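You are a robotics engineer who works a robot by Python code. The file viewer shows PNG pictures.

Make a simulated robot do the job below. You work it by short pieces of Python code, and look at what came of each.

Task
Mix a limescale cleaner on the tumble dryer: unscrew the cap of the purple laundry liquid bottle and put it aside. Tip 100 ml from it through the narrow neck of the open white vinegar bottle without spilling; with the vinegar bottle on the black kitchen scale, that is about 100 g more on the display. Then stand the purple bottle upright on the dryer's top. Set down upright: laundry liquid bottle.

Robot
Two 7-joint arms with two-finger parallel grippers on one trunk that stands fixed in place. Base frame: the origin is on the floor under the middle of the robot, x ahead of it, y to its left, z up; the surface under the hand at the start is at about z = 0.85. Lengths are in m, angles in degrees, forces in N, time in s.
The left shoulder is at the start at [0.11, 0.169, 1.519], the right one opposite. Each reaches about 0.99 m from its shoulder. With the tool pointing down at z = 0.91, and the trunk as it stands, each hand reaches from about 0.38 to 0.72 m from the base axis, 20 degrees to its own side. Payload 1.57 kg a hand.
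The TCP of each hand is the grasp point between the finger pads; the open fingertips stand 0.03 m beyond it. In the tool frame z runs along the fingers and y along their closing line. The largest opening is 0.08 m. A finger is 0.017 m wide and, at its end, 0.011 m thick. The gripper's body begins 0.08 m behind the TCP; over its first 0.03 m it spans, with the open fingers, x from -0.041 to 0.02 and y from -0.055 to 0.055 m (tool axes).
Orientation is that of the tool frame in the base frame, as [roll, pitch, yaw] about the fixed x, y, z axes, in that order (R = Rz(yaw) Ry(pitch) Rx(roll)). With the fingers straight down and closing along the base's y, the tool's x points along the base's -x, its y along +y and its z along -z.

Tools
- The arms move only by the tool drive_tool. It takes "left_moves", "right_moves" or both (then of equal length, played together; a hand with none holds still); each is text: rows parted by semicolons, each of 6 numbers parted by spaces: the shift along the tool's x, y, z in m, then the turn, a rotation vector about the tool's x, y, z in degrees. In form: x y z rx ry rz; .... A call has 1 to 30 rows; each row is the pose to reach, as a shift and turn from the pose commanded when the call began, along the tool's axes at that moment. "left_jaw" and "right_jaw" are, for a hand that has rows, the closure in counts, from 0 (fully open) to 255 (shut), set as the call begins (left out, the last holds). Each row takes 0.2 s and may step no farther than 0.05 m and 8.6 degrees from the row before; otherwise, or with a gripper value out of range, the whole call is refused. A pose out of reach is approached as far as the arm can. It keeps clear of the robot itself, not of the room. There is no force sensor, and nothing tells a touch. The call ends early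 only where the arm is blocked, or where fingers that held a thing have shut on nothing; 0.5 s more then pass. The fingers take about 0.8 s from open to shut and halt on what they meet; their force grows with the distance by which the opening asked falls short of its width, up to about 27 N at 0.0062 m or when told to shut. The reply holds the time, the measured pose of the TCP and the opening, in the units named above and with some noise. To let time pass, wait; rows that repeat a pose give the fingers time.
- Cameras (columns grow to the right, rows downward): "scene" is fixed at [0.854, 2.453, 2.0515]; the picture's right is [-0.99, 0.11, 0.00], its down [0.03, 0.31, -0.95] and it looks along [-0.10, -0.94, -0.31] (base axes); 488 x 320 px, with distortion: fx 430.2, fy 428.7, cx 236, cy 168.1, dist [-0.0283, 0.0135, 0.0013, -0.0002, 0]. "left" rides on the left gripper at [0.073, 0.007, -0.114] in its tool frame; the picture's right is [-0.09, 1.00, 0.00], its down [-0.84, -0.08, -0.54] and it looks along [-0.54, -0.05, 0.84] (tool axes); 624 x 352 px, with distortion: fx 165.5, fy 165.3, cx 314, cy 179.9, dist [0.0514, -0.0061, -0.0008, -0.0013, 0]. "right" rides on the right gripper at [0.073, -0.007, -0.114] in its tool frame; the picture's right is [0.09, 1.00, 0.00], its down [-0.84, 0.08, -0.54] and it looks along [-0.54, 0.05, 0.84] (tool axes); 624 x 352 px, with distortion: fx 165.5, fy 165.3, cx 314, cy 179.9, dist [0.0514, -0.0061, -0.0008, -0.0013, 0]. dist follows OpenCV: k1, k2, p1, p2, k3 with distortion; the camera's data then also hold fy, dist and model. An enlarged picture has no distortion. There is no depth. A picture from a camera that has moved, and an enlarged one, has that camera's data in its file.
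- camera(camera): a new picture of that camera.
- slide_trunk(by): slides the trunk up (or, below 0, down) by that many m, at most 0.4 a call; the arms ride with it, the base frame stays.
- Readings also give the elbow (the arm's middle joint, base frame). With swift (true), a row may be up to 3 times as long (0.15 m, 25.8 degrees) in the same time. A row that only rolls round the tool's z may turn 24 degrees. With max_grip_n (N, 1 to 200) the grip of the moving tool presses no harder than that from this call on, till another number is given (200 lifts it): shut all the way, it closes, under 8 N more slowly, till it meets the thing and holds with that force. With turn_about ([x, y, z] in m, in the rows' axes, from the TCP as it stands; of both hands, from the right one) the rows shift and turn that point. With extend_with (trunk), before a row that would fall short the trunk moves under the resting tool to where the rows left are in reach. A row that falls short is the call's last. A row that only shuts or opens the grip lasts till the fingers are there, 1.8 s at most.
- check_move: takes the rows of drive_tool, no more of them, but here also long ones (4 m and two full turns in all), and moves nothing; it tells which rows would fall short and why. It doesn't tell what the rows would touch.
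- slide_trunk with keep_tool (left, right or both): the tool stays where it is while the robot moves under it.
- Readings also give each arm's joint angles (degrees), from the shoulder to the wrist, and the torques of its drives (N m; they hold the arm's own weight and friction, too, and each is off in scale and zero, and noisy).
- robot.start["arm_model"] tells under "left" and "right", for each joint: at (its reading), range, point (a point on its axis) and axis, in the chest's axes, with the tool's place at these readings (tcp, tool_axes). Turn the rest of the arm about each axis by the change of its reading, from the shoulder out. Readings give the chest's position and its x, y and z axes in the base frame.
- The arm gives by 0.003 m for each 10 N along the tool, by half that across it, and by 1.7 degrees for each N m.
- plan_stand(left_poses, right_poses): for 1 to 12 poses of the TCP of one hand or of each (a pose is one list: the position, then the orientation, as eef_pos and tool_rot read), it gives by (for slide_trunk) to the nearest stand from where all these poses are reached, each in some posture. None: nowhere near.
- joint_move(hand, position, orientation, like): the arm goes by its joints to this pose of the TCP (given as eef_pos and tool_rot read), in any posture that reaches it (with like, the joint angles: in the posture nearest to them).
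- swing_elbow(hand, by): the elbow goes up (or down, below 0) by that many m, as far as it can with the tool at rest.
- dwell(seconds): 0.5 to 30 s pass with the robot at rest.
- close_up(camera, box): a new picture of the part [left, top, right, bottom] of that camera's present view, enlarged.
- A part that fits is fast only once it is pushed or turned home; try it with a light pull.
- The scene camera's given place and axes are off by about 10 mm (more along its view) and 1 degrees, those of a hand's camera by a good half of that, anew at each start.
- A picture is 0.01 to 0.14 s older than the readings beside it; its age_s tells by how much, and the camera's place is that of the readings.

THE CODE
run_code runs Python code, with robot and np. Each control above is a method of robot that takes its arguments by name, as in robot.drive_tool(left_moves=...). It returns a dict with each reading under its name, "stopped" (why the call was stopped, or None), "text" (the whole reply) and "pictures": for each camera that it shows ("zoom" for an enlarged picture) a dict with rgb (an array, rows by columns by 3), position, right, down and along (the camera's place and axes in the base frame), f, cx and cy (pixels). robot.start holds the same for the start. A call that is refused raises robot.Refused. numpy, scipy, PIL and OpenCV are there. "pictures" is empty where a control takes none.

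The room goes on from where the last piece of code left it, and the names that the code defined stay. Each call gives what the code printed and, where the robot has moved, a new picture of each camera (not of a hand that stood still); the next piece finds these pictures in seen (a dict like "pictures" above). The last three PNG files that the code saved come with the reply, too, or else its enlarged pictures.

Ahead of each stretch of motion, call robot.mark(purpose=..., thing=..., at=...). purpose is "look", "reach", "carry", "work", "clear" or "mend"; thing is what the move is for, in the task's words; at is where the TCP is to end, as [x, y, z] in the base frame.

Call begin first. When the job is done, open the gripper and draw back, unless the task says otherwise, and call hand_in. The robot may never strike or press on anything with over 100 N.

Request:
begin()

```text
The code runs in /workdir/runs/start0.
clock: 0.0
left_eef_pos: [0.6551, 0.1696, 1.1846]
left_tool_rot: [180.0, -0.1, -179.9]
left_opening: 0.0804
left_joint angles: [51.2, 31.7, -33.6, 6.0, 5.2, -38.6, 18.3]
left_joint torques: [0.46, 11.53, 0.65, 3.83, -0.06, 0.02, -0.03]
left_elbow: [0.4691, 0.2293, 1.4106]
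right_eef_pos: [0.6544, -0.1696, 1.1879]
right_tool_rot: [180.0, 0.0, 180.0]
right_opening: 0.0803
right_joint angles: [50.1, 30.8, -33.2, 7.0, 2.4, -39.5, 17.5]
right_joint torques: [-0.51, 8.48, -1.28, 3.47, 0.03, 0.06, -0.1]
right_elbow: [0.4696, -0.2295, 1.4057]
trunk travel left (down, up): [-0.832, 0.058]
chest position: [0.0047, 0.0006, 1.4332]
chest axes: [[1.0, 0.0, -0.0033], [0.0, 1.0, 0.0], [0.0033, 0.0, 1.0]]
at 0 s; pictures: scene, right, left
```

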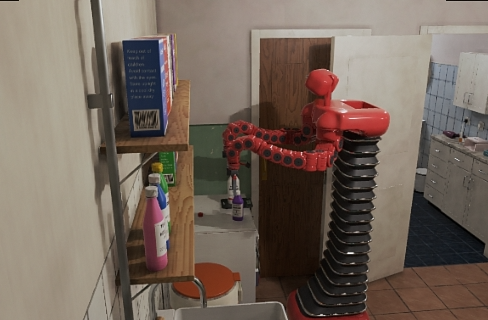

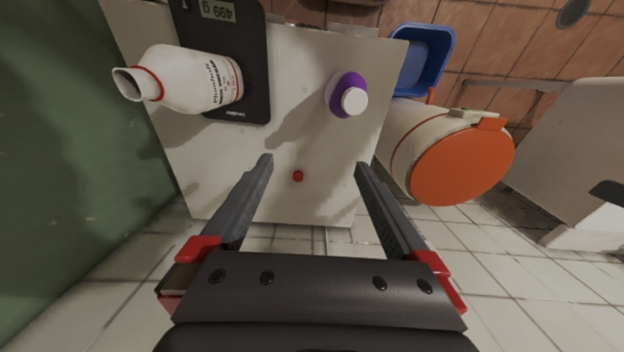

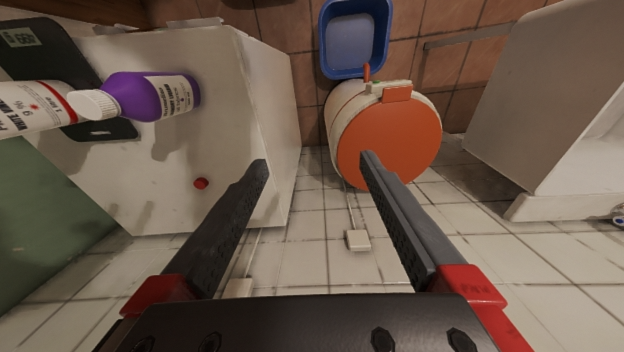

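```python
import json
print({k:(v if k not in('pictures','text') else None) for k,v in robot.start.items()})
for c,p in robot.start['pictures'].items():
    print(c,{k:v for k,v in p.items() if k!='rgb'})
from PIL import Image
def save(p,name,s=1):
    im=Image.fromarray(np.asarray(p['rgb'] if isinstance(p,dict) else p).astype(np.uint8))
    if s!=1: im=im.resize((int(im.width*s),int(im.height*s)),Image.LANCZOS)
    im.save(name)
z=robot.close_up(camera='scene',box=[190,150,280,240])
print(z.keys(), z['pictures'].keys()); zs=z['pictures']['zoom']; print({k:v for k,v in zs.items() if k!='rgb'},zs['rgb'].shape)
save(zs,'a.png')
save(robot.start['pictures']['right'],'b.png',2.5)
save(robot.start['pictures']['left'],'c.png',2.5)
```

```text
{'stopped': None, 'text': None, 'clock': 0.0, 'left_eef_pos': [0.6551, 0.1696, 1.1846], 'left_tool_rot': [180.0, -0.1, -179.9], 'left_opening': 0.0804, 'left_joint angles': [51.2, 31.7, -33.6, 6.0, 5.2, -38.6, 18.3], 'left_joint torques': [0.46, 11.53, 0.65, 3.83, -0.06, 0.02, -0.03], 'left_elbow': [0.4691, 0.2293, 1.4106], 'right_eef_pos': [0.6544, -0.1696, 1.1879], 'right_tool_rot': [180.0, 0.0, 180.0], 'right_opening': 0.0803, 'right_joint angles': [50.1, 30.8, -33.2, 7.0, 2.4, -39.5, 17.5], 'right_joint torques': [-0.51, 8.48, -1.28, 3.47, 0.03, 0.06, -0.1], 'right_elbow': [0.4696, -0.2295, 1.4057], 'trunk travel left (down, up)': [-0.832, 0.058], 'chest position': [0.0047, 0.0006, 1.4332], 'chest axes': [[1.0, 0.0, -0.0033], [0.0, 1.0, 0.0], [0.0033, 0.0, 1.0]], 'pictures': None, 'arm_model': {'left': {'at': [51.22, 31.69, -33.61, 5.98, 5.21, -38.56, 18.34], 'range': [[-141.0, 141.0], [-24.0, 37.0], [-36.0, 36.0], [-17.0, 37.0], [-164.0, 164.0], [-39.0, 39.0], [-172.0, 172.0]], 'point': [[0.1049, 0.1694, 0.0859], [0.1566, 0.2331, -0.0737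], [0.2473, 0.2951, -0.064], [0.4622, 0.2301, -0.02], [0.5113, 0.2139, 0.0052], [0.6456, 0.1698, -0.0283], [0.646, 0.1697, -0.0883]], 'axis': [[-0.0033, 0.0, 1.0], [2.3386, -1.8791, 0.0078], [-0.1177, -0.1381, 1.9918], [-1.0924, -3.8337, -0.3304], [-0.8538, 0.2811, -0.4382], [-0.9367, -2.85, -0.0029], [-0.0054, 0.0007, 1.0]], 'slides': [False, False, False, False, False, False, False], 'tcp': [0.6468, 0.1696, -0.2433], 'tool_axes': [[-1.0, -0.0025, -0.0054], [-0.0025, 1.0, -0.0008], [0.0054, -0.0007, -1.0]]}, 'right': {'at': [50.1, 30.77, -33.24, 6.96, 2.39, -39.54, 17.54], 'range': [[-141.0, 141.0], [-24.0, 37.0], [-36.0, 36.0], [-17.0, 37.0], [-164.0, 164.0], [-39.0, 39.0], [-172.0, 172.0]], 'point': [[0.1049, -0.1694, 0.0859], [0.1568, -0.2308, -0.0758], [0.2488, -0.2916, -0.0712], [0.4628, -0.227, -0.0256], [0.5109, -0.2118, 0.0022], [0.6456, -0.1693, -0.0263], [0.6459, -0.1693, -0.0863]], 'axis': [[0.0033, 0.0, -1.0], [-2.3016, -1.9243, -0.0077], [0.0584, -0.0619, -1.9982], [1.1259, -3.8353, 0.1518], [0.8346, 0.2641, 0.4834], [0.9029, -2.8609, 0.0043], [0.0053, 0.0001, -1.0]], 'slides': [False, False, False, False, False, False, False], 'tcp': [0.6467, -0.1693, -0.2413], 'tool_axes': [[-1.0, 0.0004, -0.0053], [0.0004, 1.0, 0.0001], [0.0053, 0.0001, -1.0]]}}}
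scene {'position': array([0.854 , 2.453 , 2.0515]), 'right': array([-0.9943,  0.1069,  0.    ]), 'down': array([ 0.0333,  0.3095, -0.9503]), 'along': array([-0.1016, -0.9449, -0.3113]), 'f': 430.2, 'cx': 236.0, 'cy': 168.1, 'fy': 428.7, 'dist': array([-0.0283,  0.0135,  0.0013, -0.0002,  0.    ]), 'model': 'radial', 'age_s': 0.133}
right {'position': array([ 0.5818, -0.1749,  1.3018]), 'right': array([-0.0908,  0.9959, -0.0014]), 'down': array([0.8369, 0.0771, 0.5419]), 'along': array([ 0.5397,  0.048 , -0.8404]), 'f': 165.5, 'cx': 314.0, 'cy': 179.9, 'fy': 165.3, 'dist': array([ 0.0514, -0.0061, -0.0008, -0.0013,  0.    ]), 'model': 'radial', 'age_s': 0.135}
left {'position': array([0.5825, 0.1761, 1.3003]), 'right': array([ 8.870e-02,  9.961e-01, -5.000e-04]), 'down': array([ 0.8377, -0.0743,  0.541 ]), 'along': array([ 0.5389, -0.0485, -0.841 ]), 'f': 165.5, 'cx': 314.0, 'cy': 179.9, 'fy': 165.3, 'dist': array([ 0.0514, -0.0061, -0.0008, -0.0013,  0.    ]), 'model': 'radial', 'age_s': 0.118}
dict_keys(['stopped', 'text', '3.55 times; it has an f, cx and cy of its own', 'pictures']) dict_keys(['zoom'])
{'position': array([0.854 , 2.453 , 2.0515]), 'right': array([-0.9943,  0.1069,  0.    ]), 'down': array([ 0.0333,  0.3095, -0.9503]), 'along': array([-0.1016, -0.9449, -0.3113]), 'f': 1528.4, 'cx': 247.4, 'cy': 64.5, 'age_s': 0.133} (321, 488, 3)
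at 0 s; pictures: a.png, b.png, c.png
```

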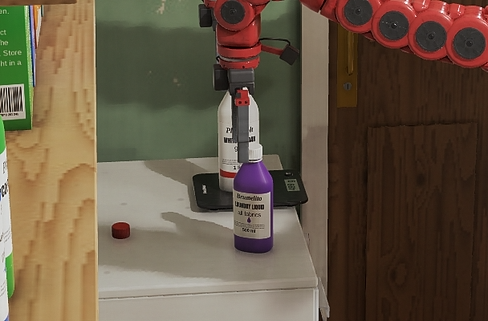

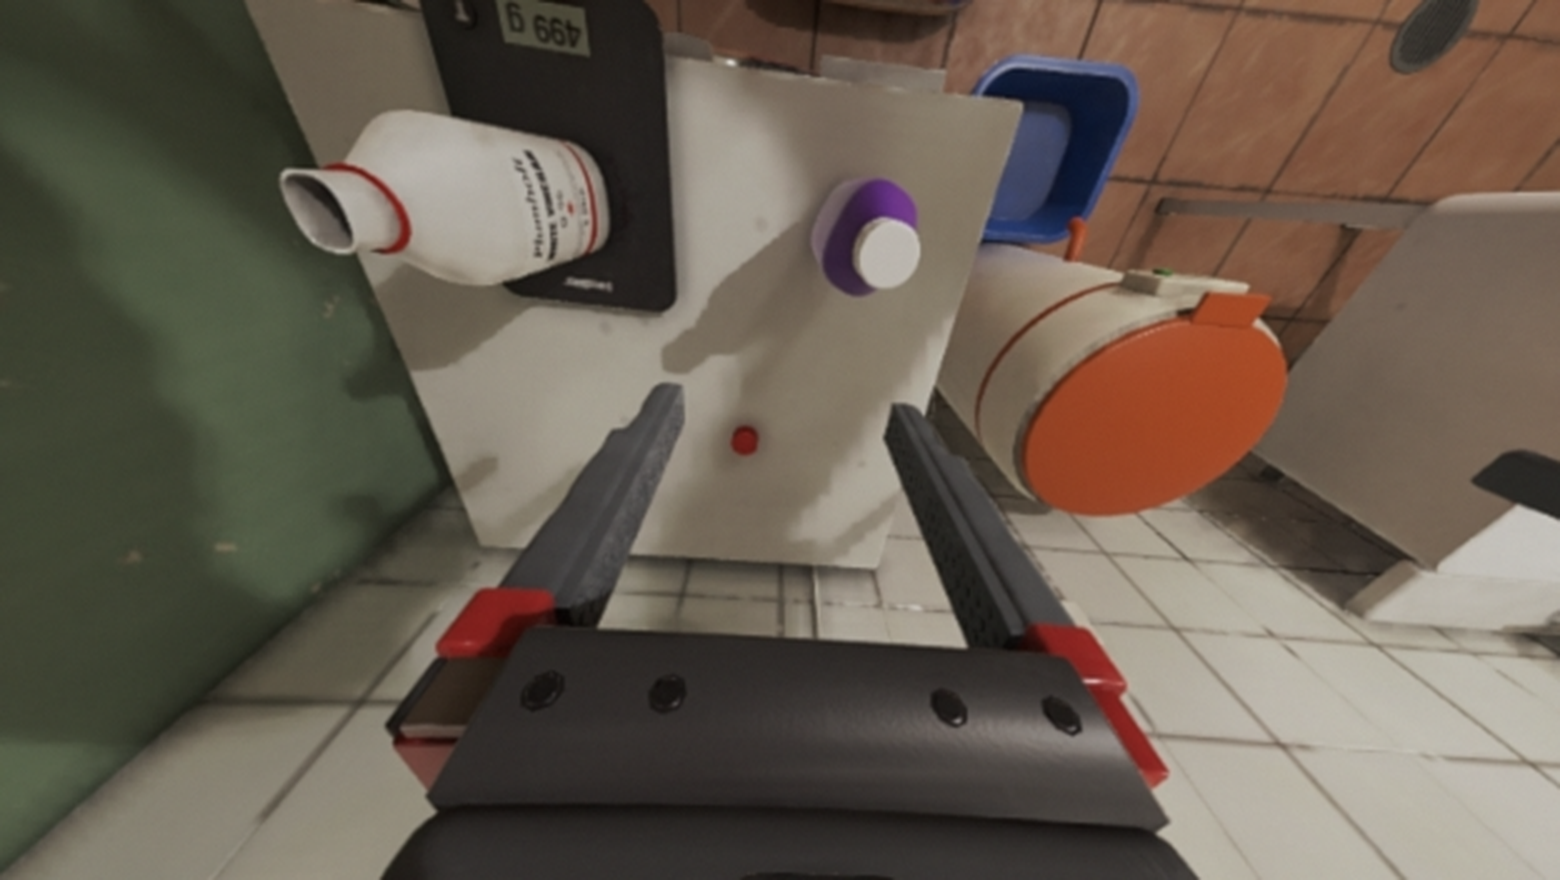

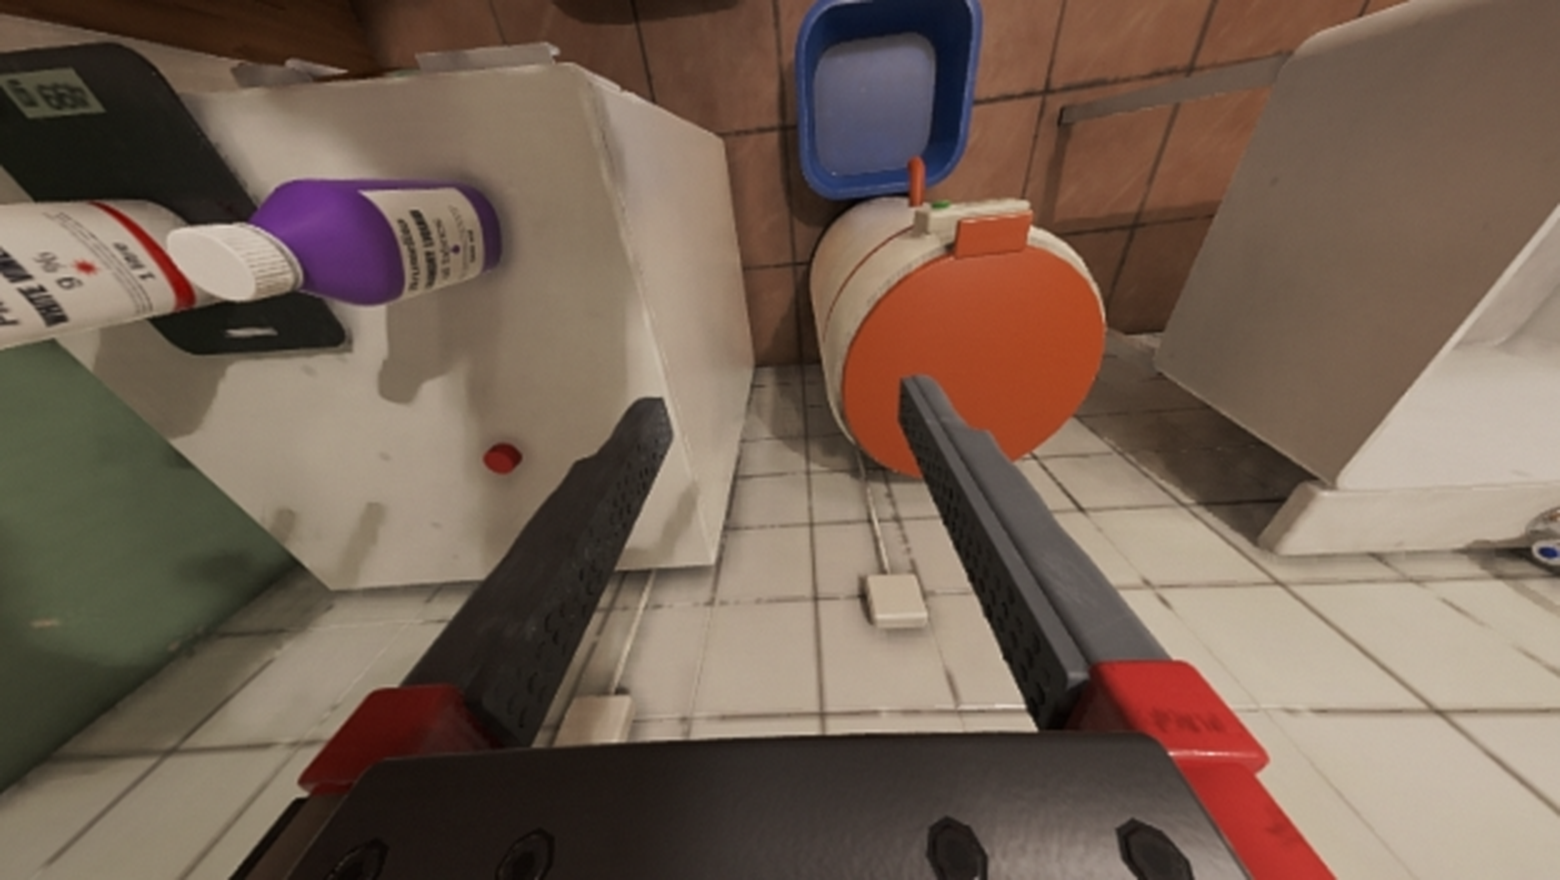

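```python
import cv2
from scipy.spatial.transform import Rotation as Rot
def ray(p,u,v):
    if 'dist' in p and p.get('dist') is not None:
        K=np.array([[p['f'],0,p['cx']],[0,p.get('fy',p['f']),p['cy']],[0,0,1]])
        x,y=cv2.undistortPointsIter(np.array([[[u,v]]],float),K,np.array(p['dist']),None,None,(3,100,1e-9))[0,0]
    else:
        x=(u-p['cx'])/p['f']; y=(v-p['cy'])/p.get('fy',p['f'])
    d=np.array(p['along'])+x*np.array(p['right'])+y*np.array(p['down'])
    return np.array(p['position'],float),d/np.linalg.norm(d)
def proj(p,X):
    X=np.atleast_2d(np.array(X,float))-np.array(p['position'])
    c=np.stack([X@p['right'],X@p['down'],X@p['along']],1)
    K=np.array([[p['f'],0,p['cx']],[0,p.get('fy',p['f']),p['cy']],[0,0,1]])
    d=np.array(p['dist']) if p.get('dist') is not None else np.zeros(5)
    return cv2.projectPoints(c,np.zeros(3),np.zeros(3),K,d)[0][:,0]
def onz(p,u,v,z):
    o,d=ray(p,u,v); return o+d*(z-o[2])/d[2]
def tri(rs):
    A=np.zeros((3,3));b=np.zeros(3)
    for o,d in rs:
        M=np.eye(3)-np.outer(d,d);A+=M;b+=M@o
    X=np.linalg.solve(A,b)
    return X,[round(float(np.linalg.norm(np.cross(X-o,d))),4) for o,d in rs]
def zoom(cam,box):
    return robot.close_up(camera=cam,box=box)['pictures']['zoom']
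S0=robot.start['pictures']
zr1=zoom('right',[300,55,400,135]); zl1=zoom('left',[55,50,215,140]); zr2=zoom('right',[100,20,260,130])
for n,z in (('a',zr1),('b',zl1),('c',zr2)):
    print({k:v for k,v in z.items() if k!='rgb'},z['rgb'].shape); save(z,n+'.png',2)
```

```text
{'position': array([ 0.5818, -0.1749,  1.3018]), 'right': array([-0.0908,  0.9959, -0.0014]), 'down': array([0.8369, 0.0771, 0.5419]), 'along': array([ 0.5397,  0.048 , -0.8404]), 'f': 749.2, 'cx': 151.4, 'cy': 550.4, 'age_s': 0.135} (350, 624, 3)
{'position': array([0.5825, 0.1761, 1.3003]), 'right': array([ 8.870e-02,  9.961e-01, -5.000e-04]), 'down': array([ 0.8377, -0.0743,  0.541 ]), 'along': array([ 0.5389, -0.0485, -0.841 ]), 'f': 659.3, 'cx': 975.0, 'cy': 495.8, 'age_s': 0.118} (350, 624, 3)
{'position': array([ 0.5818, -0.1749,  1.3018]), 'right': array([-0.0908,  0.9959, -0.0014]), 'down': array([0.8369, 0.0771, 0.5419]), 'along': array([ 0.5397,  0.048 , -0.8404]), 'f': 544.6, 'cx': 725.6, 'cy': 503.3, 'age_s': 0.135} (350, 624, 3)
at 0 s; pictures: a.png, b.png, c.png
```

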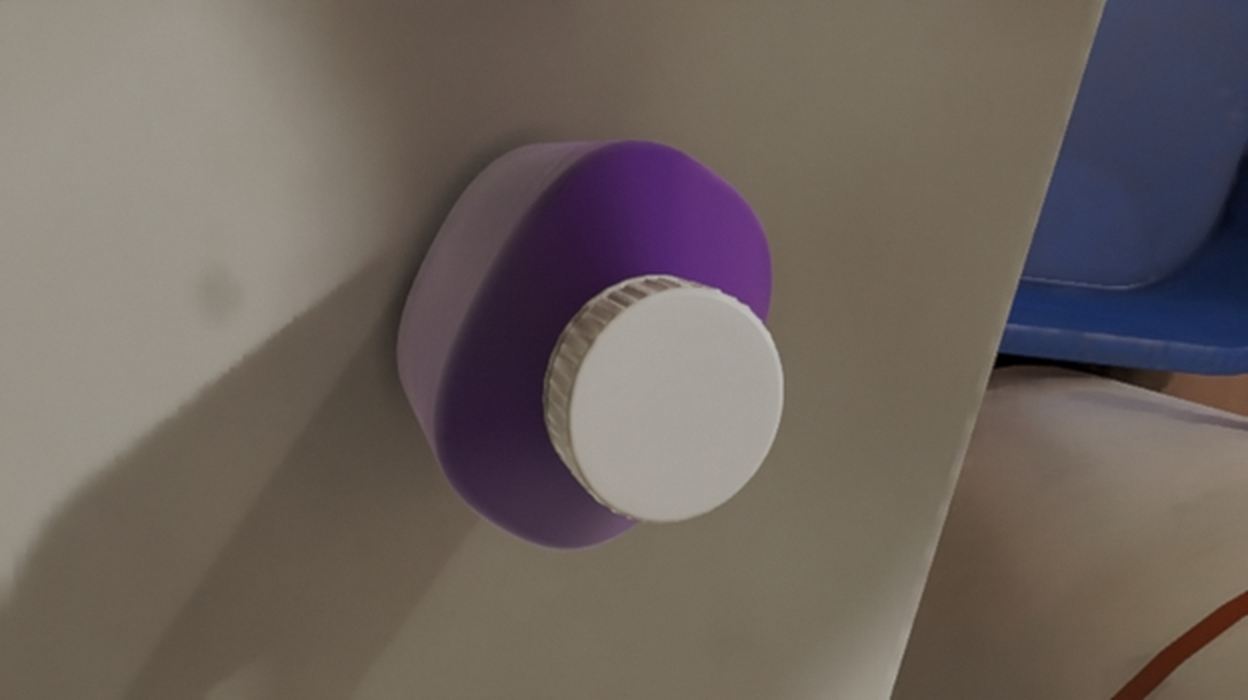

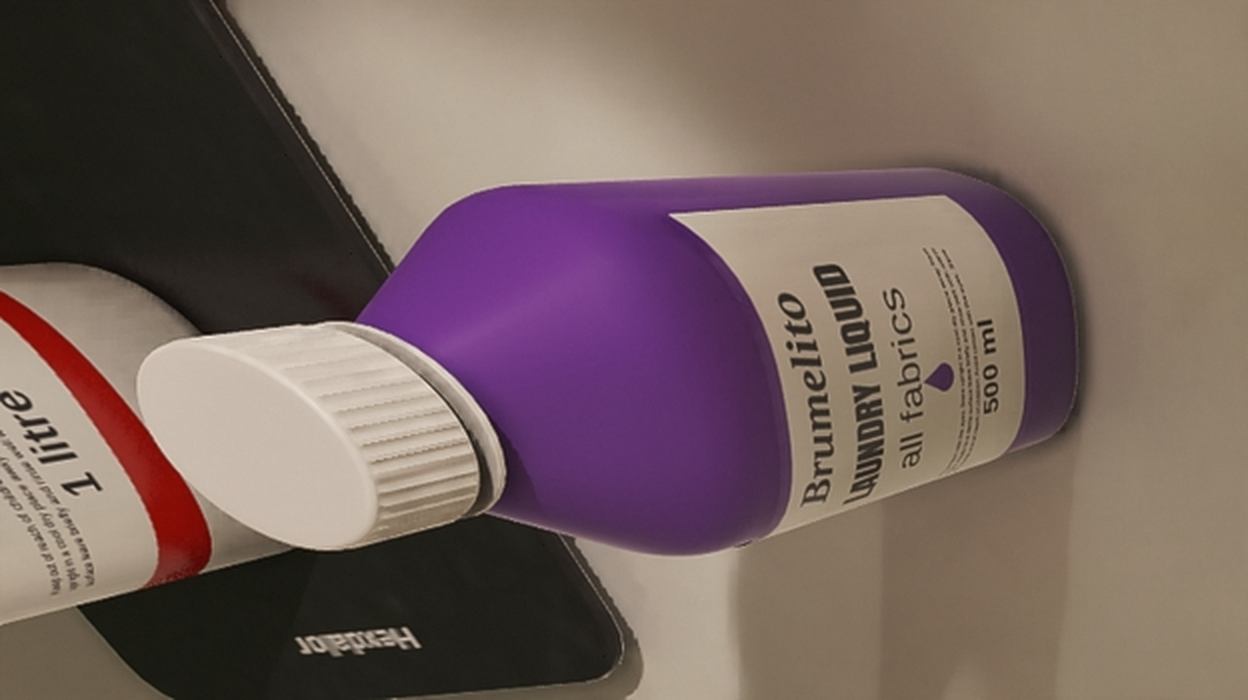

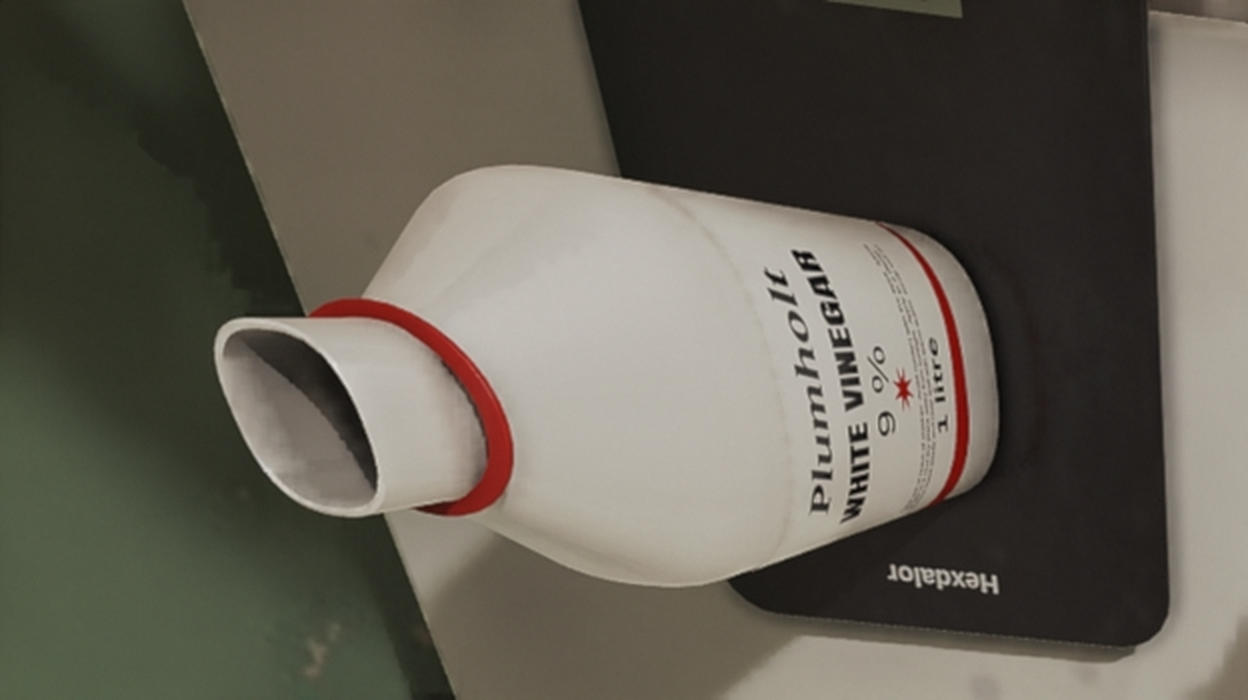

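```python
zs1=zoom('scene',[215,168,265,225]); print({k:v for k,v in zs1.items() if k!='rgb'}); save(zs1,'a.png',3)
# cap top ellipse points
cr=np.array([[570,410],[600,330],[685,287],[755,315],[783,390],[750,475],[670,521],[595,490]])/2
cl=np.array([[137,385],[150,352],[195,337],[280,372],[340,425],[376,495],[360,540],[330,549],[250,520],[170,455]])/2
def fitc(P):
    A=np.c_[2*P[:,0],2*P[:,1],np.ones(len(P))];b=(P[:,:2]**2).sum(1)
    s=np.linalg.lstsq(A,b,rcond=None)[0];r=np.sqrt(s[2]+s[0]**2+s[1]**2)
    return s[:2].round(4),round(r,4),round(np.std(np.linalg.norm(P[:,:2]-s[:2],axis=1)),5)
for z in (1.01,1.02,1.03,1.04,1.05,1.06):
    print(z,fitc(np.array([onz(zr1,*c,z) for c in cr])),fitc(np.array([onz(zl1,*c,z) for c in cl])))
print('red cap',tri([ray(S0['right'],745/2.5,441/2.5),ray(S0['left'],499/2.5,460/2.5),ray(zs,121,226)]))
print('corner near left',tri([ray(S0['right'],1021/2.5,101/2.5),ray(S0['left'],580/2.5,66/2.5),ray(zs,317,279)]))
for nm,(u,v) in dict(nl=(1021,101),fl=(878,568),fr=(481,546),nr=(250,2),sc1=(676,309),sc2=(505,300),sc3=(660,10)).items():
    print(nm,onz(S0['right'],u/2.5,v/2.5,0.85).round(3))
vr=np.array([[214,355],[240,318],[310,335],[360,400],[386,480],[355,518],[290,495],[235,425]])/2
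for z in (1.10,1.12,1.13,1.14,1.15,1.16):
    print(z,fitc(np.array([onz(zr2,*c,z) for c in vr])))
```

```text
{'position': array([0.854 , 2.453 , 2.0515]), 'right': array([-0.9943,  0.1069,  0.    ]), 'down': array([ 0.0333,  0.3095, -0.9503]), 'along': array([-0.1016, -0.9449, -0.3113]), 'f': 2415.7, 'cx': 221.3, 'cy': 0.4, 'age_s': 0.133}
1.01 (array([ 0.6166, -0.1054]), np.float64(0.019), np.float64(0.00019)) (array([ 0.6041, -0.177 ]), np.float64(0.0201), np.float64(0.00046))
1.02 (array([ 0.6154, -0.1078]), np.float64(0.0183), np.float64(0.00018)) (array([ 0.6033, -0.1649]), np.float64(0.0194), np.float64(0.00044))
1.03 (array([ 0.6142, -0.1102]), np.float64(0.0177), np.float64(0.00017)) (array([ 0.6026, -0.1527]), np.float64(0.0187), np.float64(0.00043))
1.04 (array([ 0.613 , -0.1126]), np.float64(0.017), np.float64(0.00017)) (array([ 0.6019, -0.1406]), np.float64(0.0181), np.float64(0.00041))
1.05 (array([ 0.6118, -0.115 ]), np.float64(0.0164), np.float64(0.00016)) (array([ 0.6011, -0.1284]), np.float64(0.0174), np.float64(0.0004))
1.06 (array([ 0.6106, -0.1173]), np.float64(0.0157), np.float64(0.00016)) (array([ 0.6004, -0.1162]), np.float64(0.0167), np.float64(0.00038))
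red cap (array([ 0.82751464, -0.19149334,  0.88091255]), [0.016, 0.008, 0.0217])
corner near left (array([0.49327877, 0.01918822, 0.84126986]), [0.0212, 0.0042, 0.0254])
nl [0.516 0.013 0.85 ]
fl [1.08  0.018 0.85 ]
fr [ 1.083 -0.582  0.85 ]
nr [ 0.522 -0.571  0.85 ]
sc1 [ 0.706 -0.28   0.85 ]
sc2 [ 0.716 -0.453  0.85 ]
sc3 [ 0.491 -0.277  0.85 ]
1.1 (array([ 0.6149, -0.3612]), np.float64(0.0133), np.float64(0.00124))
1.12 (array([ 0.6117, -0.3427]), np.float64(0.012), np.float64(0.00111))
1.13 (array([ 0.61  , -0.3335]), np.float64(0.0113), np.float64(0.00105))
1.14 (array([ 0.6084, -0.3243]), np.float64(0.0106), np.float64(0.00099))
1.15 (array([ 0.6067, -0.315 ]), np.float64(0.01), np.float64(0.00093))
1.16 (array([ 0.6051, -0.3058]), np.float64(0.0093), np.float64(0.00087))
at 0 s; pictures: a.png
```

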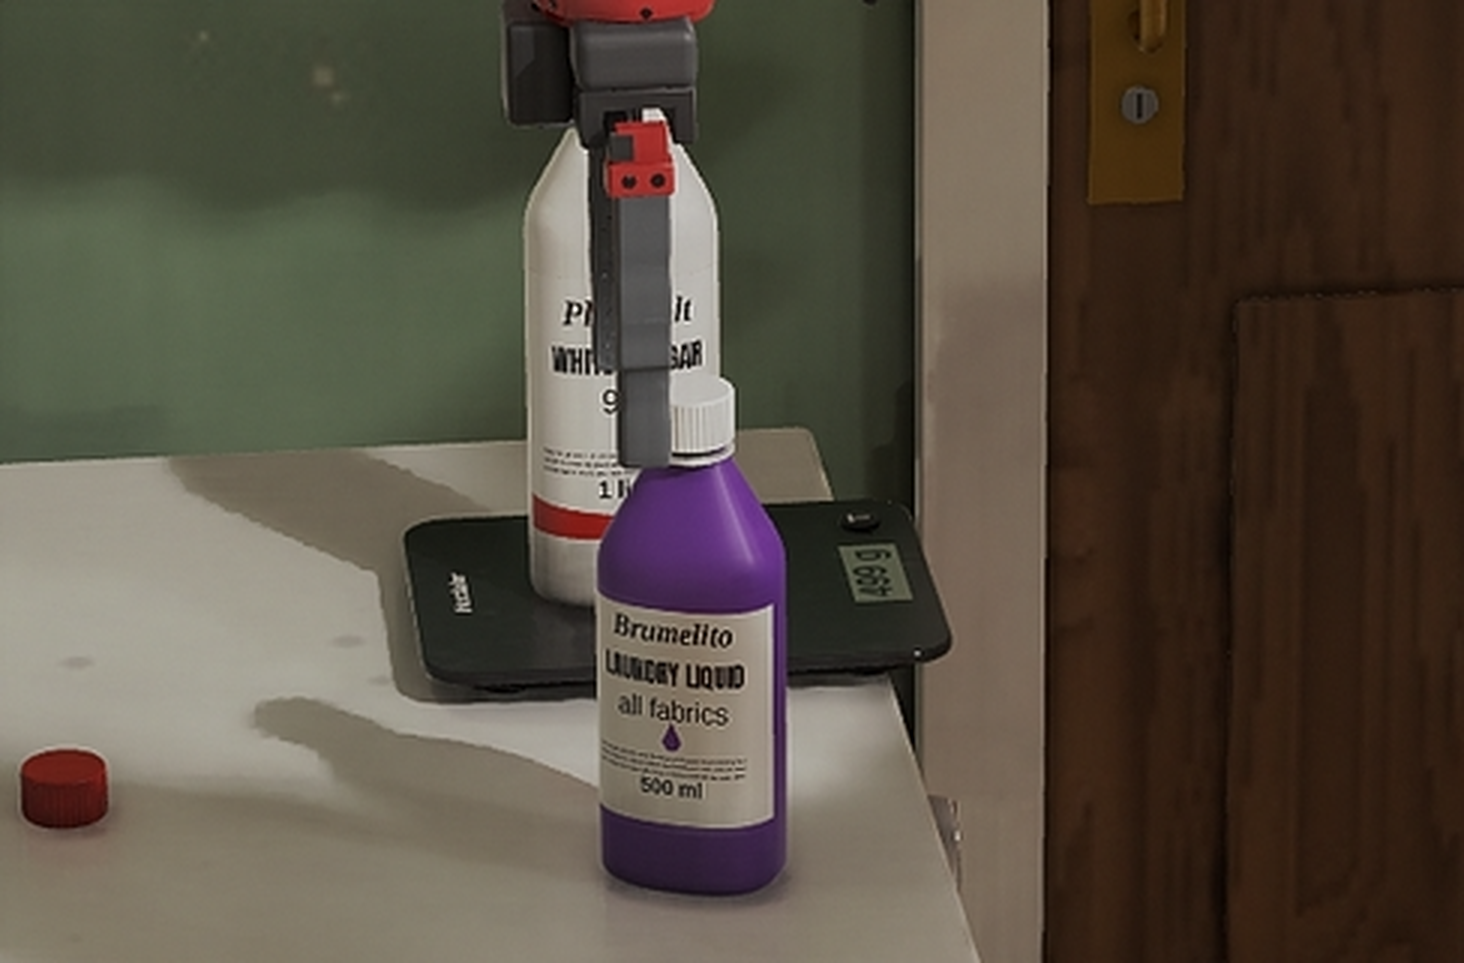

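```python
zfr=zoom('right',[240,135,390,215]); zfl=zoom('left',[240,135,390,215])
save(zfr,'a.png',2); save(zfl,'b.png',2)
zsw=zoom('scene',[180,60,400,320]); save(zsw,'c.png',3)
```

```text
at 0 s; pictures: a.png, b.png, c.png
```

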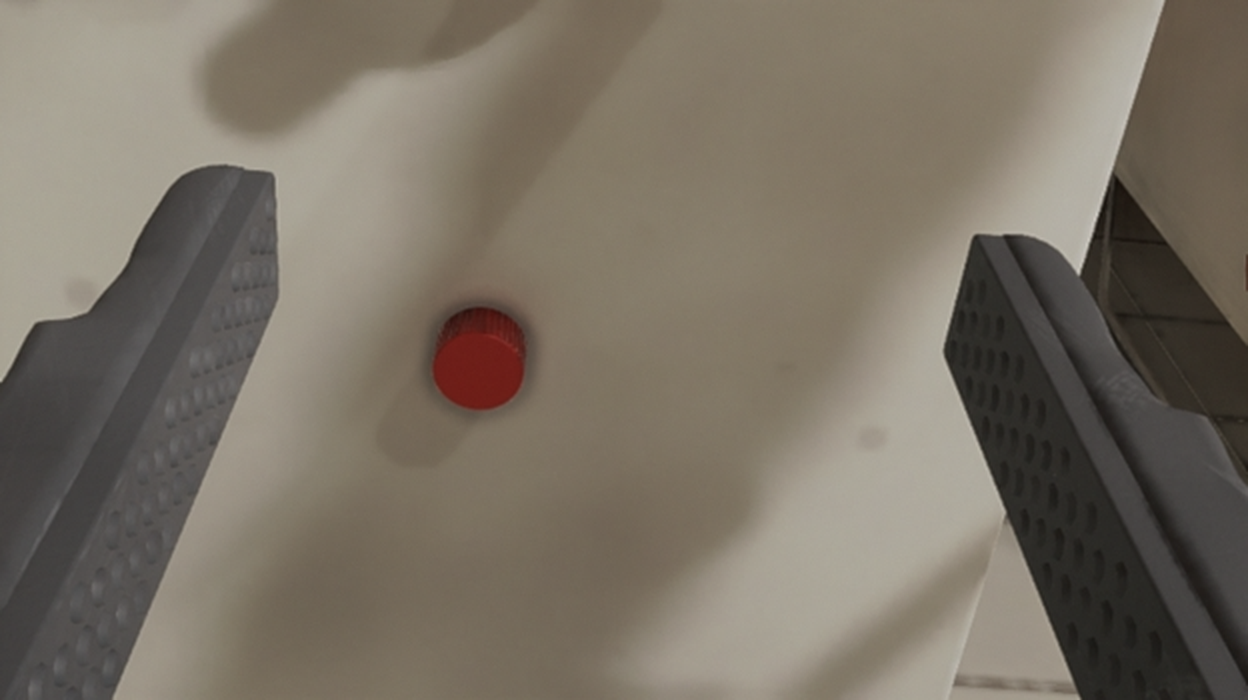

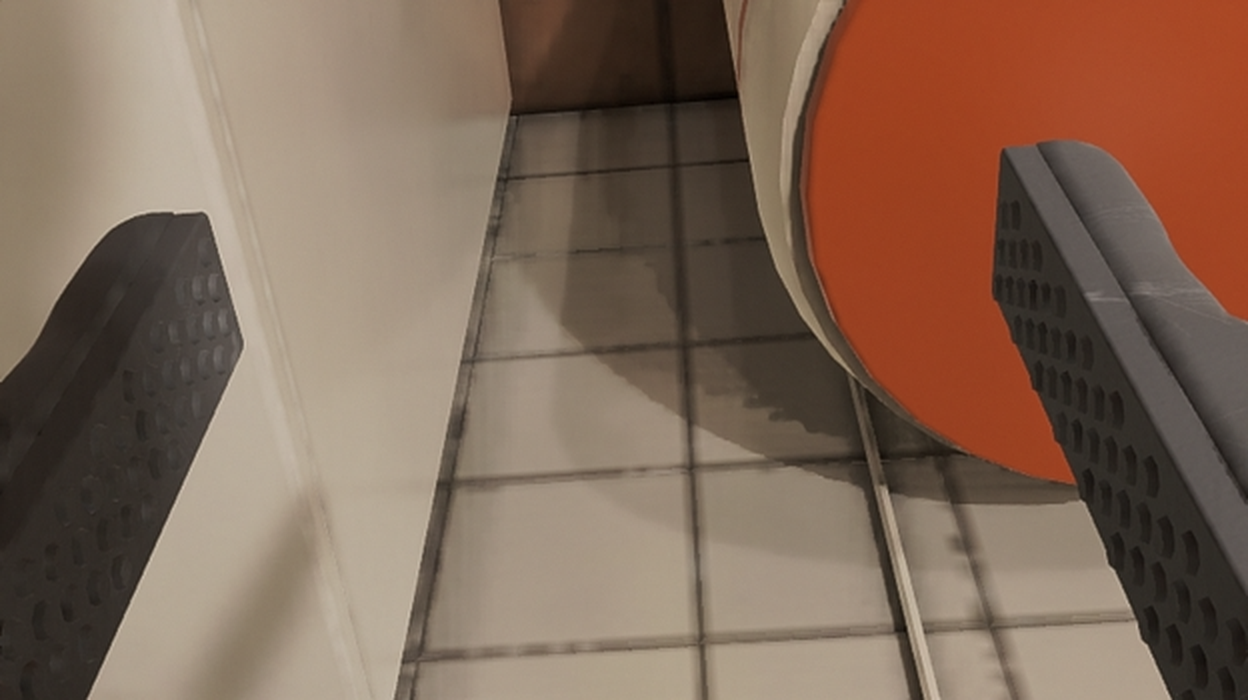

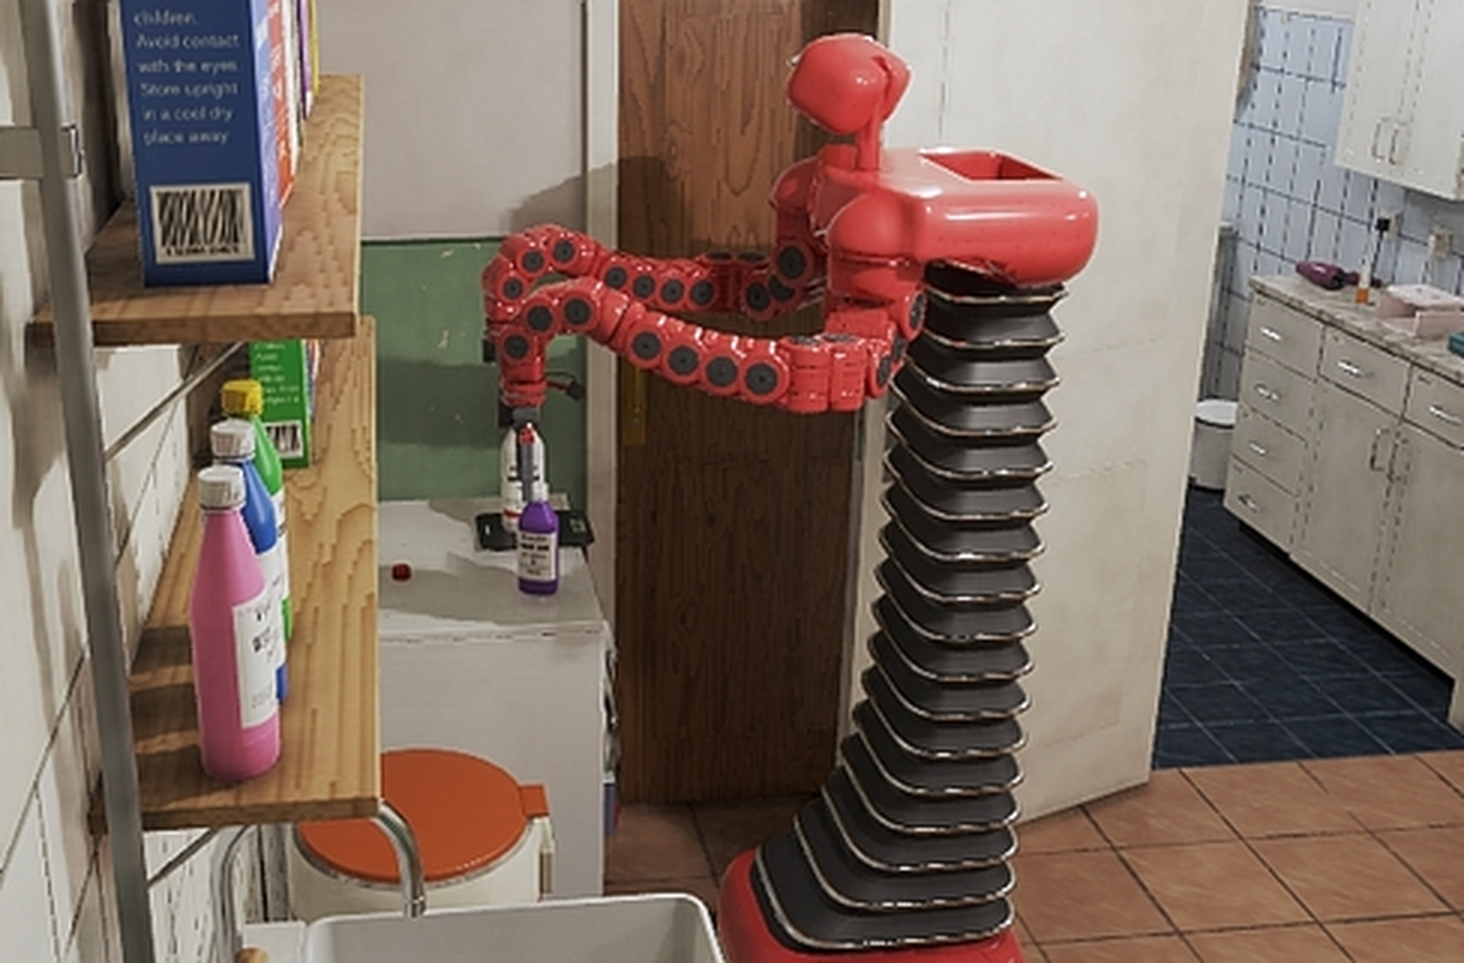

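```python
def mosaic(cam,nx=4,ny=4):
    W,H=(488,320) if cam=='scene' else (624,352)
    out=[]
    for i in range(nx):
        for j in range(ny):
            out.append(zoom(cam,[int(max(0,i*W/nx-4)),int(max(0,j*H/ny-3)),int(min(W,(i+1)*W/nx+4)),int(min(H,(j+1)*H/ny+3))]))
    return out
def sample(zs_,P):
    sh=P.shape[:2]; out=np.zeros(sh+(3,),np.uint8)
    for p in zs_:
        X=P-p['position']; w=X@p['along']
        u=(X@p['right'])/w*p['f']+p['cx']; v=(X@p['down'])/w*p['f']+p['cy']
        h_,w_=p['rgb'].shape[:2]
        m=(w>0)&(u>=0)&(v>=0)&(u<w_-1)&(v<h_-1)
        im=cv2.remap(np.asarray(p['rgb']),u.astype(np.float32),v.astype(np.float32),cv2.INTER_CUBIC)
        out[m]=im[m]
    return out
def ortho(zs_,z,x0,x1,y0,y1,res):
    xs=np.arange(x1,x0,-res); ys=np.arange(y1,y0,-res)
    Y,X=np.meshgrid(ys,xs); return sample(zs_,np.stack([X,Y,np.full_like(X,z)],-1))
MR0=mosaic('right'); ML0=mosaic('left'); MS0=[zoom('scene',[190,180,265,235]),zs1]
for n,M in (('a',MR0),('b',ML0),('c',MS0)):
    save(ortho(M,0.85,0.44,1.12,-0.64,0.06,0.0007),n+'.png')
```

```text
at 0 s; pictures: a.png, b.png, c.png
```

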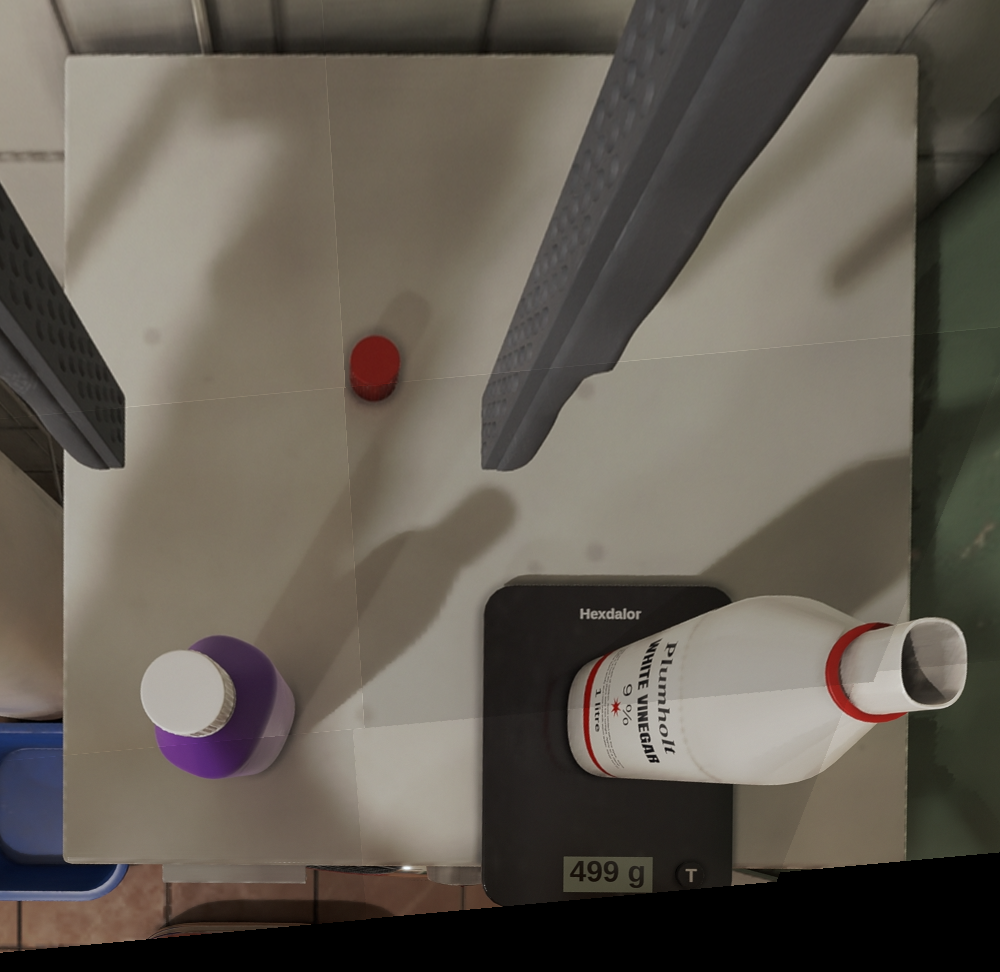

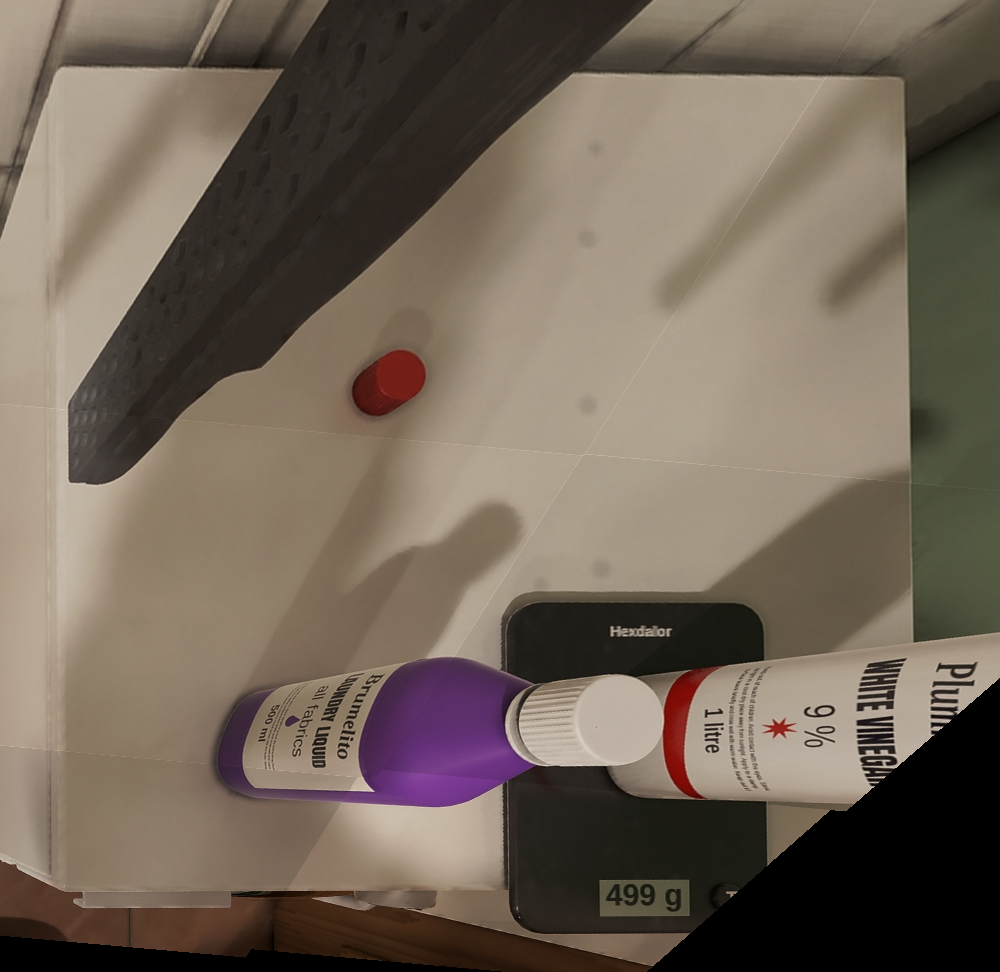

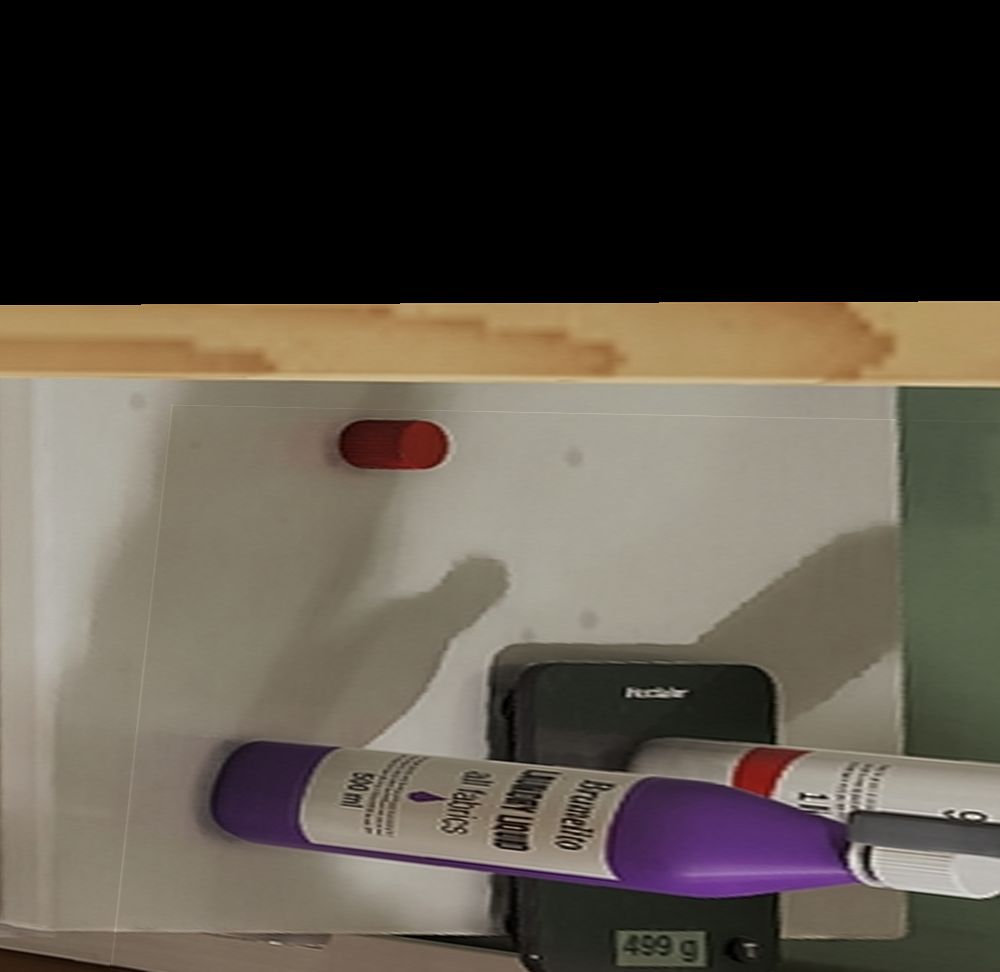

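```python
from scipy.optimize import least_squares
np.set_printoptions(precision=4,suppress=True,linewidth=160)
def RR(e): return Rot.from_euler('xyz',e,degrees=True).as_matrix()
def camR(p):
    M=np.stack([p['right'],p['down'],p['along']],1);U,_,Vt=np.linalg.svd(M);return U@Vt
MOUNT={}
for h,s in (('left',1),('right',-1)):
    Rt=RR(robot.start[h+'_tool_rot']);pt=np.array(robot.start[h+'_eef_pos'])
    MOUNT[h]=(Rt.T@camR(S0[h]),Rt.T@(S0[h]['position']-pt)); print(h,MOUNT[h])
VIEWS={}  # name -> (cam,R,pos)
def addview(n,cam,p): VIEWS[n]=(cam,camR(p),np.array(p['position'],float))
addview('R0','right',S0['right']);addview('L0','left',S0['left']);addview('S','scene',S0['scene'])
OBS=[]  # view, point, dir in cam frame, sigma(rad)
def ob_w(view,name,W,sig=0.003):
    _,R,o=VIEWS[view];d=R.T@(np.array(W)-o);OBS.append((view,name,d/np.linalg.norm(d),sig))
def ob_p(view,name,p,u,v,s=1,sig=0.003):
    o,d=ray(p,(u+.5)/s-.5,(v+.5)/s-.5);OBS.append((view,name,camR(p).T@d,sig))
def o0(view,name,u,v,sig=0.003): ob_w(view,name,[1.12-v*.0007,0.06-u*.0007,0.85],sig if view!='S' else sig/6)
for n,(u,v) in dict(g_s1=(152,336),g_s2=(596,552),g_s3=(535,567),g_s4=(585,391),g_fl=(66,56),g_fr=(918,56),g_nl=(64,862),red=(375,361),d_tl=(564,857),d_tr=(653,857),d_bl=(563,892),d_br=(652,892),hex=(610,614),cap=(182,692)).items(): o0('R0',n,u,v)
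for n,(u,v) in dict(g_s2=(602,568),g_s3=(541,583),g_s4=(588,405),g_fl=(57,67),g_fr=(904,77),g_nl=(66,890),red=(400,374),d_tl=(599,880),d_tr=(689,880),d_bl=(600,916),d_br=(690,916),hex=(640,631),cap=(621,720),g_s5=(588,238),g_s6=(596,149)).items(): o0('L0',n,u,v)
for n,(u,v) in dict(g_s1=(137,401),g_s2=(589,620),g_s3=(529,635),g_s4=(574,457),red=(422,445),d_tl=(615,930),d_tr=(705,932),d_bl=(617,965),d_br=(707,967),hex=(656,692),g_nr=(908,938)).items(): o0('S',n,u,v)
# tool-fixed points
for n,(u,v) in dict(t_a=(274,173),t_b=(279,297),t_c=(975,235),t_d=(944,352),e_b=(113,699),e_d=(1075,699),e_c=(1212,699)).items(): ob_p('R0',n,zfr,u,v,2)
for n,(u,v) in dict(t_a=(206,212),t_b=(244,343),t_c=(1002,149),t_d=(993,295),e_b=(89,699),e_d=(1163,699),e_c=(1247,602)).items(): ob_p('L0',n,zfl,u,v,2)
SG=dict(a=(1,-1),b=(-1,-1),c=(1,1),d=(-1,1))
KNOWN={}
pl=np.array(robot.start['left_eef_pos']);Rl=RR(robot.start['left_tool_rot'])
KNOWN['k_lf0']=pl+Rl@[0,0.049,0.03]; ob_p('S','k_lf0',zs1,644,467,3,0.0006)
CAL={}
def BA(verbose=True):
    names=sorted({o[1] for o in OBS if o[1][:2] not in('t_','e_','k_')})
    vs=[v for v in VIEWS if v!='S']
    X0=[]
    for n in names:
        rs=[(VIEWS[v][2],VIEWS[v][1]@d) for v,m,d,s in OBS if m==n]
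        if n.startswith('g_') or len(rs)<2: o,d=rs[0];X0.append(o+d*(0.85-o[2])/d[2])
        else: X0.append(tri(rs)[0])
    ci=dict(left=0,right=1,scene=2); nv=len(vs)
    def unpack(x): return x[:18].reshape(3,6),x[18:22],x[22:22+6*nv].reshape(nv,6),x[22+6*nv:].reshape(-1,3)
    def pose(v,C,V):
        cam,R,o=VIEWS[v];c=C[ci[cam]]
        if v!='S': c=c+V[vs.index(v)]
        return R@Rot.from_rotvec(c[:3]).as_matrix(),o+R@c[3:]
    def res(x,rep=False):
        C,F,V,X=unpack(x);r=[]
        PS={v:pose(v,C,V) for v in VIEWS}
        for v,n,d,s in OBS:
            cam=VIEWS[v][0]
            if n[:2] in('t_','e_'):
                c=C[ci[cam]];Rm,tm=MOUNT[cam];R=Rm@Rot.from_rotvec(c[:3]).as_matrix();o=tm+Rm@c[3:]
                a,b=SG[n[2]];P=np.array([a*(0.0085+F[0])+F[3],b*(0.0402+F[1]),0.03+F[2]])
                if n[0]=='e':
                    nn=np.cross(P-o,[0,0,1]);e=np.array([nn@(R@d)/np.linalg.norm(nn),0,0]);r.append(e/s)
                    if rep and np.linalg.norm(e/s)>1.5: print(v,n,e/s)
                    continue
            else:
                R,o=PS[v];P=KNOWN[n] if n[:2]=='k_' else X[names.index(n)]
            q=R.T@(P-o);e=q/np.linalg.norm(q)-d;r.append(e/s)
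            if rep and np.linalg.norm(e/s)>1.5: print(v,n,e/s)
        r=list(np.concatenate(r))
        r+=list((C[:2,:3]/0.008).ravel())+list((C[:2,3:]/0.005).ravel())+list(C[2,:3]/0.015)+list(C[2,3:]/0.012)
        r+=list(F/[0.001,0.0007,0.001,0.0005])+list((V[:,:3]/0.002).ravel())+list((V[:,3:]/0.0006).ravel())
        g=[X[i][2] for i,n in enumerate(names) if n.startswith('g_')]
        r+=list((np.array(g)-np.mean(g))/0.0005)+[(np.mean(g)-0.85)/0.004]
        return np.array(r)
    x0=np.r_[np.zeros(22+6*nv),np.ravel(X0)]
    s=least_squares(res,x0,loss='soft_l1',f_scale=2,x_scale=0.005)
    C,F,V,X=unpack(s.x)
    for k,i in ci.items(): CAL[k]=C[i]
    CAL['V']={v:V[i] for i,v in enumerate(vs)}
    if verbose:
        res(s.x,True);print('cost',s.cost,'F',F)
        for k in ci: print(k,np.degrees(CAL[k][:3]),CAL[k][3:])
    return dict(zip(names,X))
PT=BA()
for k,v in PT.items(): print(k,v)
def fix(p,cam,view=None):
    c=CAL[cam]+(CAL['V'][view] if view else 0);R=camR(p);R2=R@Rot.from_rotvec(c[:3]).as_matrix()
    q=dict(p);q['position']=np.array(p['position'])+R@c[3:];q['right'],q['down'],q['along']=R2.T
    return q
```

```text
left (array([[-0.0904, -0.8366, -0.5402],
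       [ 0.9959, -0.0758, -0.0494],
       [ 0.0004, -0.5425,  0.8401]]), array([ 0.0728,  0.0066, -0.1156]))
right (array([[ 0.0908, -0.8369, -0.5398],
       [ 0.9959,  0.0771,  0.048 ],
       [ 0.0014, -0.5419,  0.8405]]), array([ 0.0726, -0.0053, -0.1139]))
cost 10.677218657788167 F [-0.0002  0.0005 -0.0003  0.    ]
left [-0.6369 -0.5535 -0.3804] [ 0.0026 -0.0044  0.0149]
right [ 0.2728  0.4403 -0.181 ] [-0.0032 -0.001  -0.0049]
scene [-0.0933 -0.7727  0.4508] [-0.0005 -0.0041 -0.0008]
cap [ 0.6071 -0.1165  1.0511]
d_bl [ 0.494  -0.3311  0.8678]
d_br [ 0.4941 -0.3909  0.8685]
d_tl [ 0.5177 -0.3318  0.8671]
d_tr [ 0.5177 -0.3916  0.8678]
g_fl [1.0757 0.0178 0.8494]
g_fr [ 1.0771 -0.5796  0.8494]
g_nl [0.5086 0.0152 0.8494]
g_nr [ 0.5096 -0.5778  0.8494]
g_s1 [ 0.8799 -0.0446  0.8494]
g_s2 [ 0.7297 -0.3584  0.8494]
g_s3 [ 0.719  -0.3157  0.8494]
g_s4 [ 0.8433 -0.3499  0.8494]
g_s5 [ 0.9599 -0.3514  0.8494]
g_s6 [ 1.0224 -0.3579  0.8494]
hex [ 0.6822 -0.3611  0.8677]
red [ 0.8512 -0.2009  0.8686]
at 0 s; pictures: none, as the robot has not moved
```

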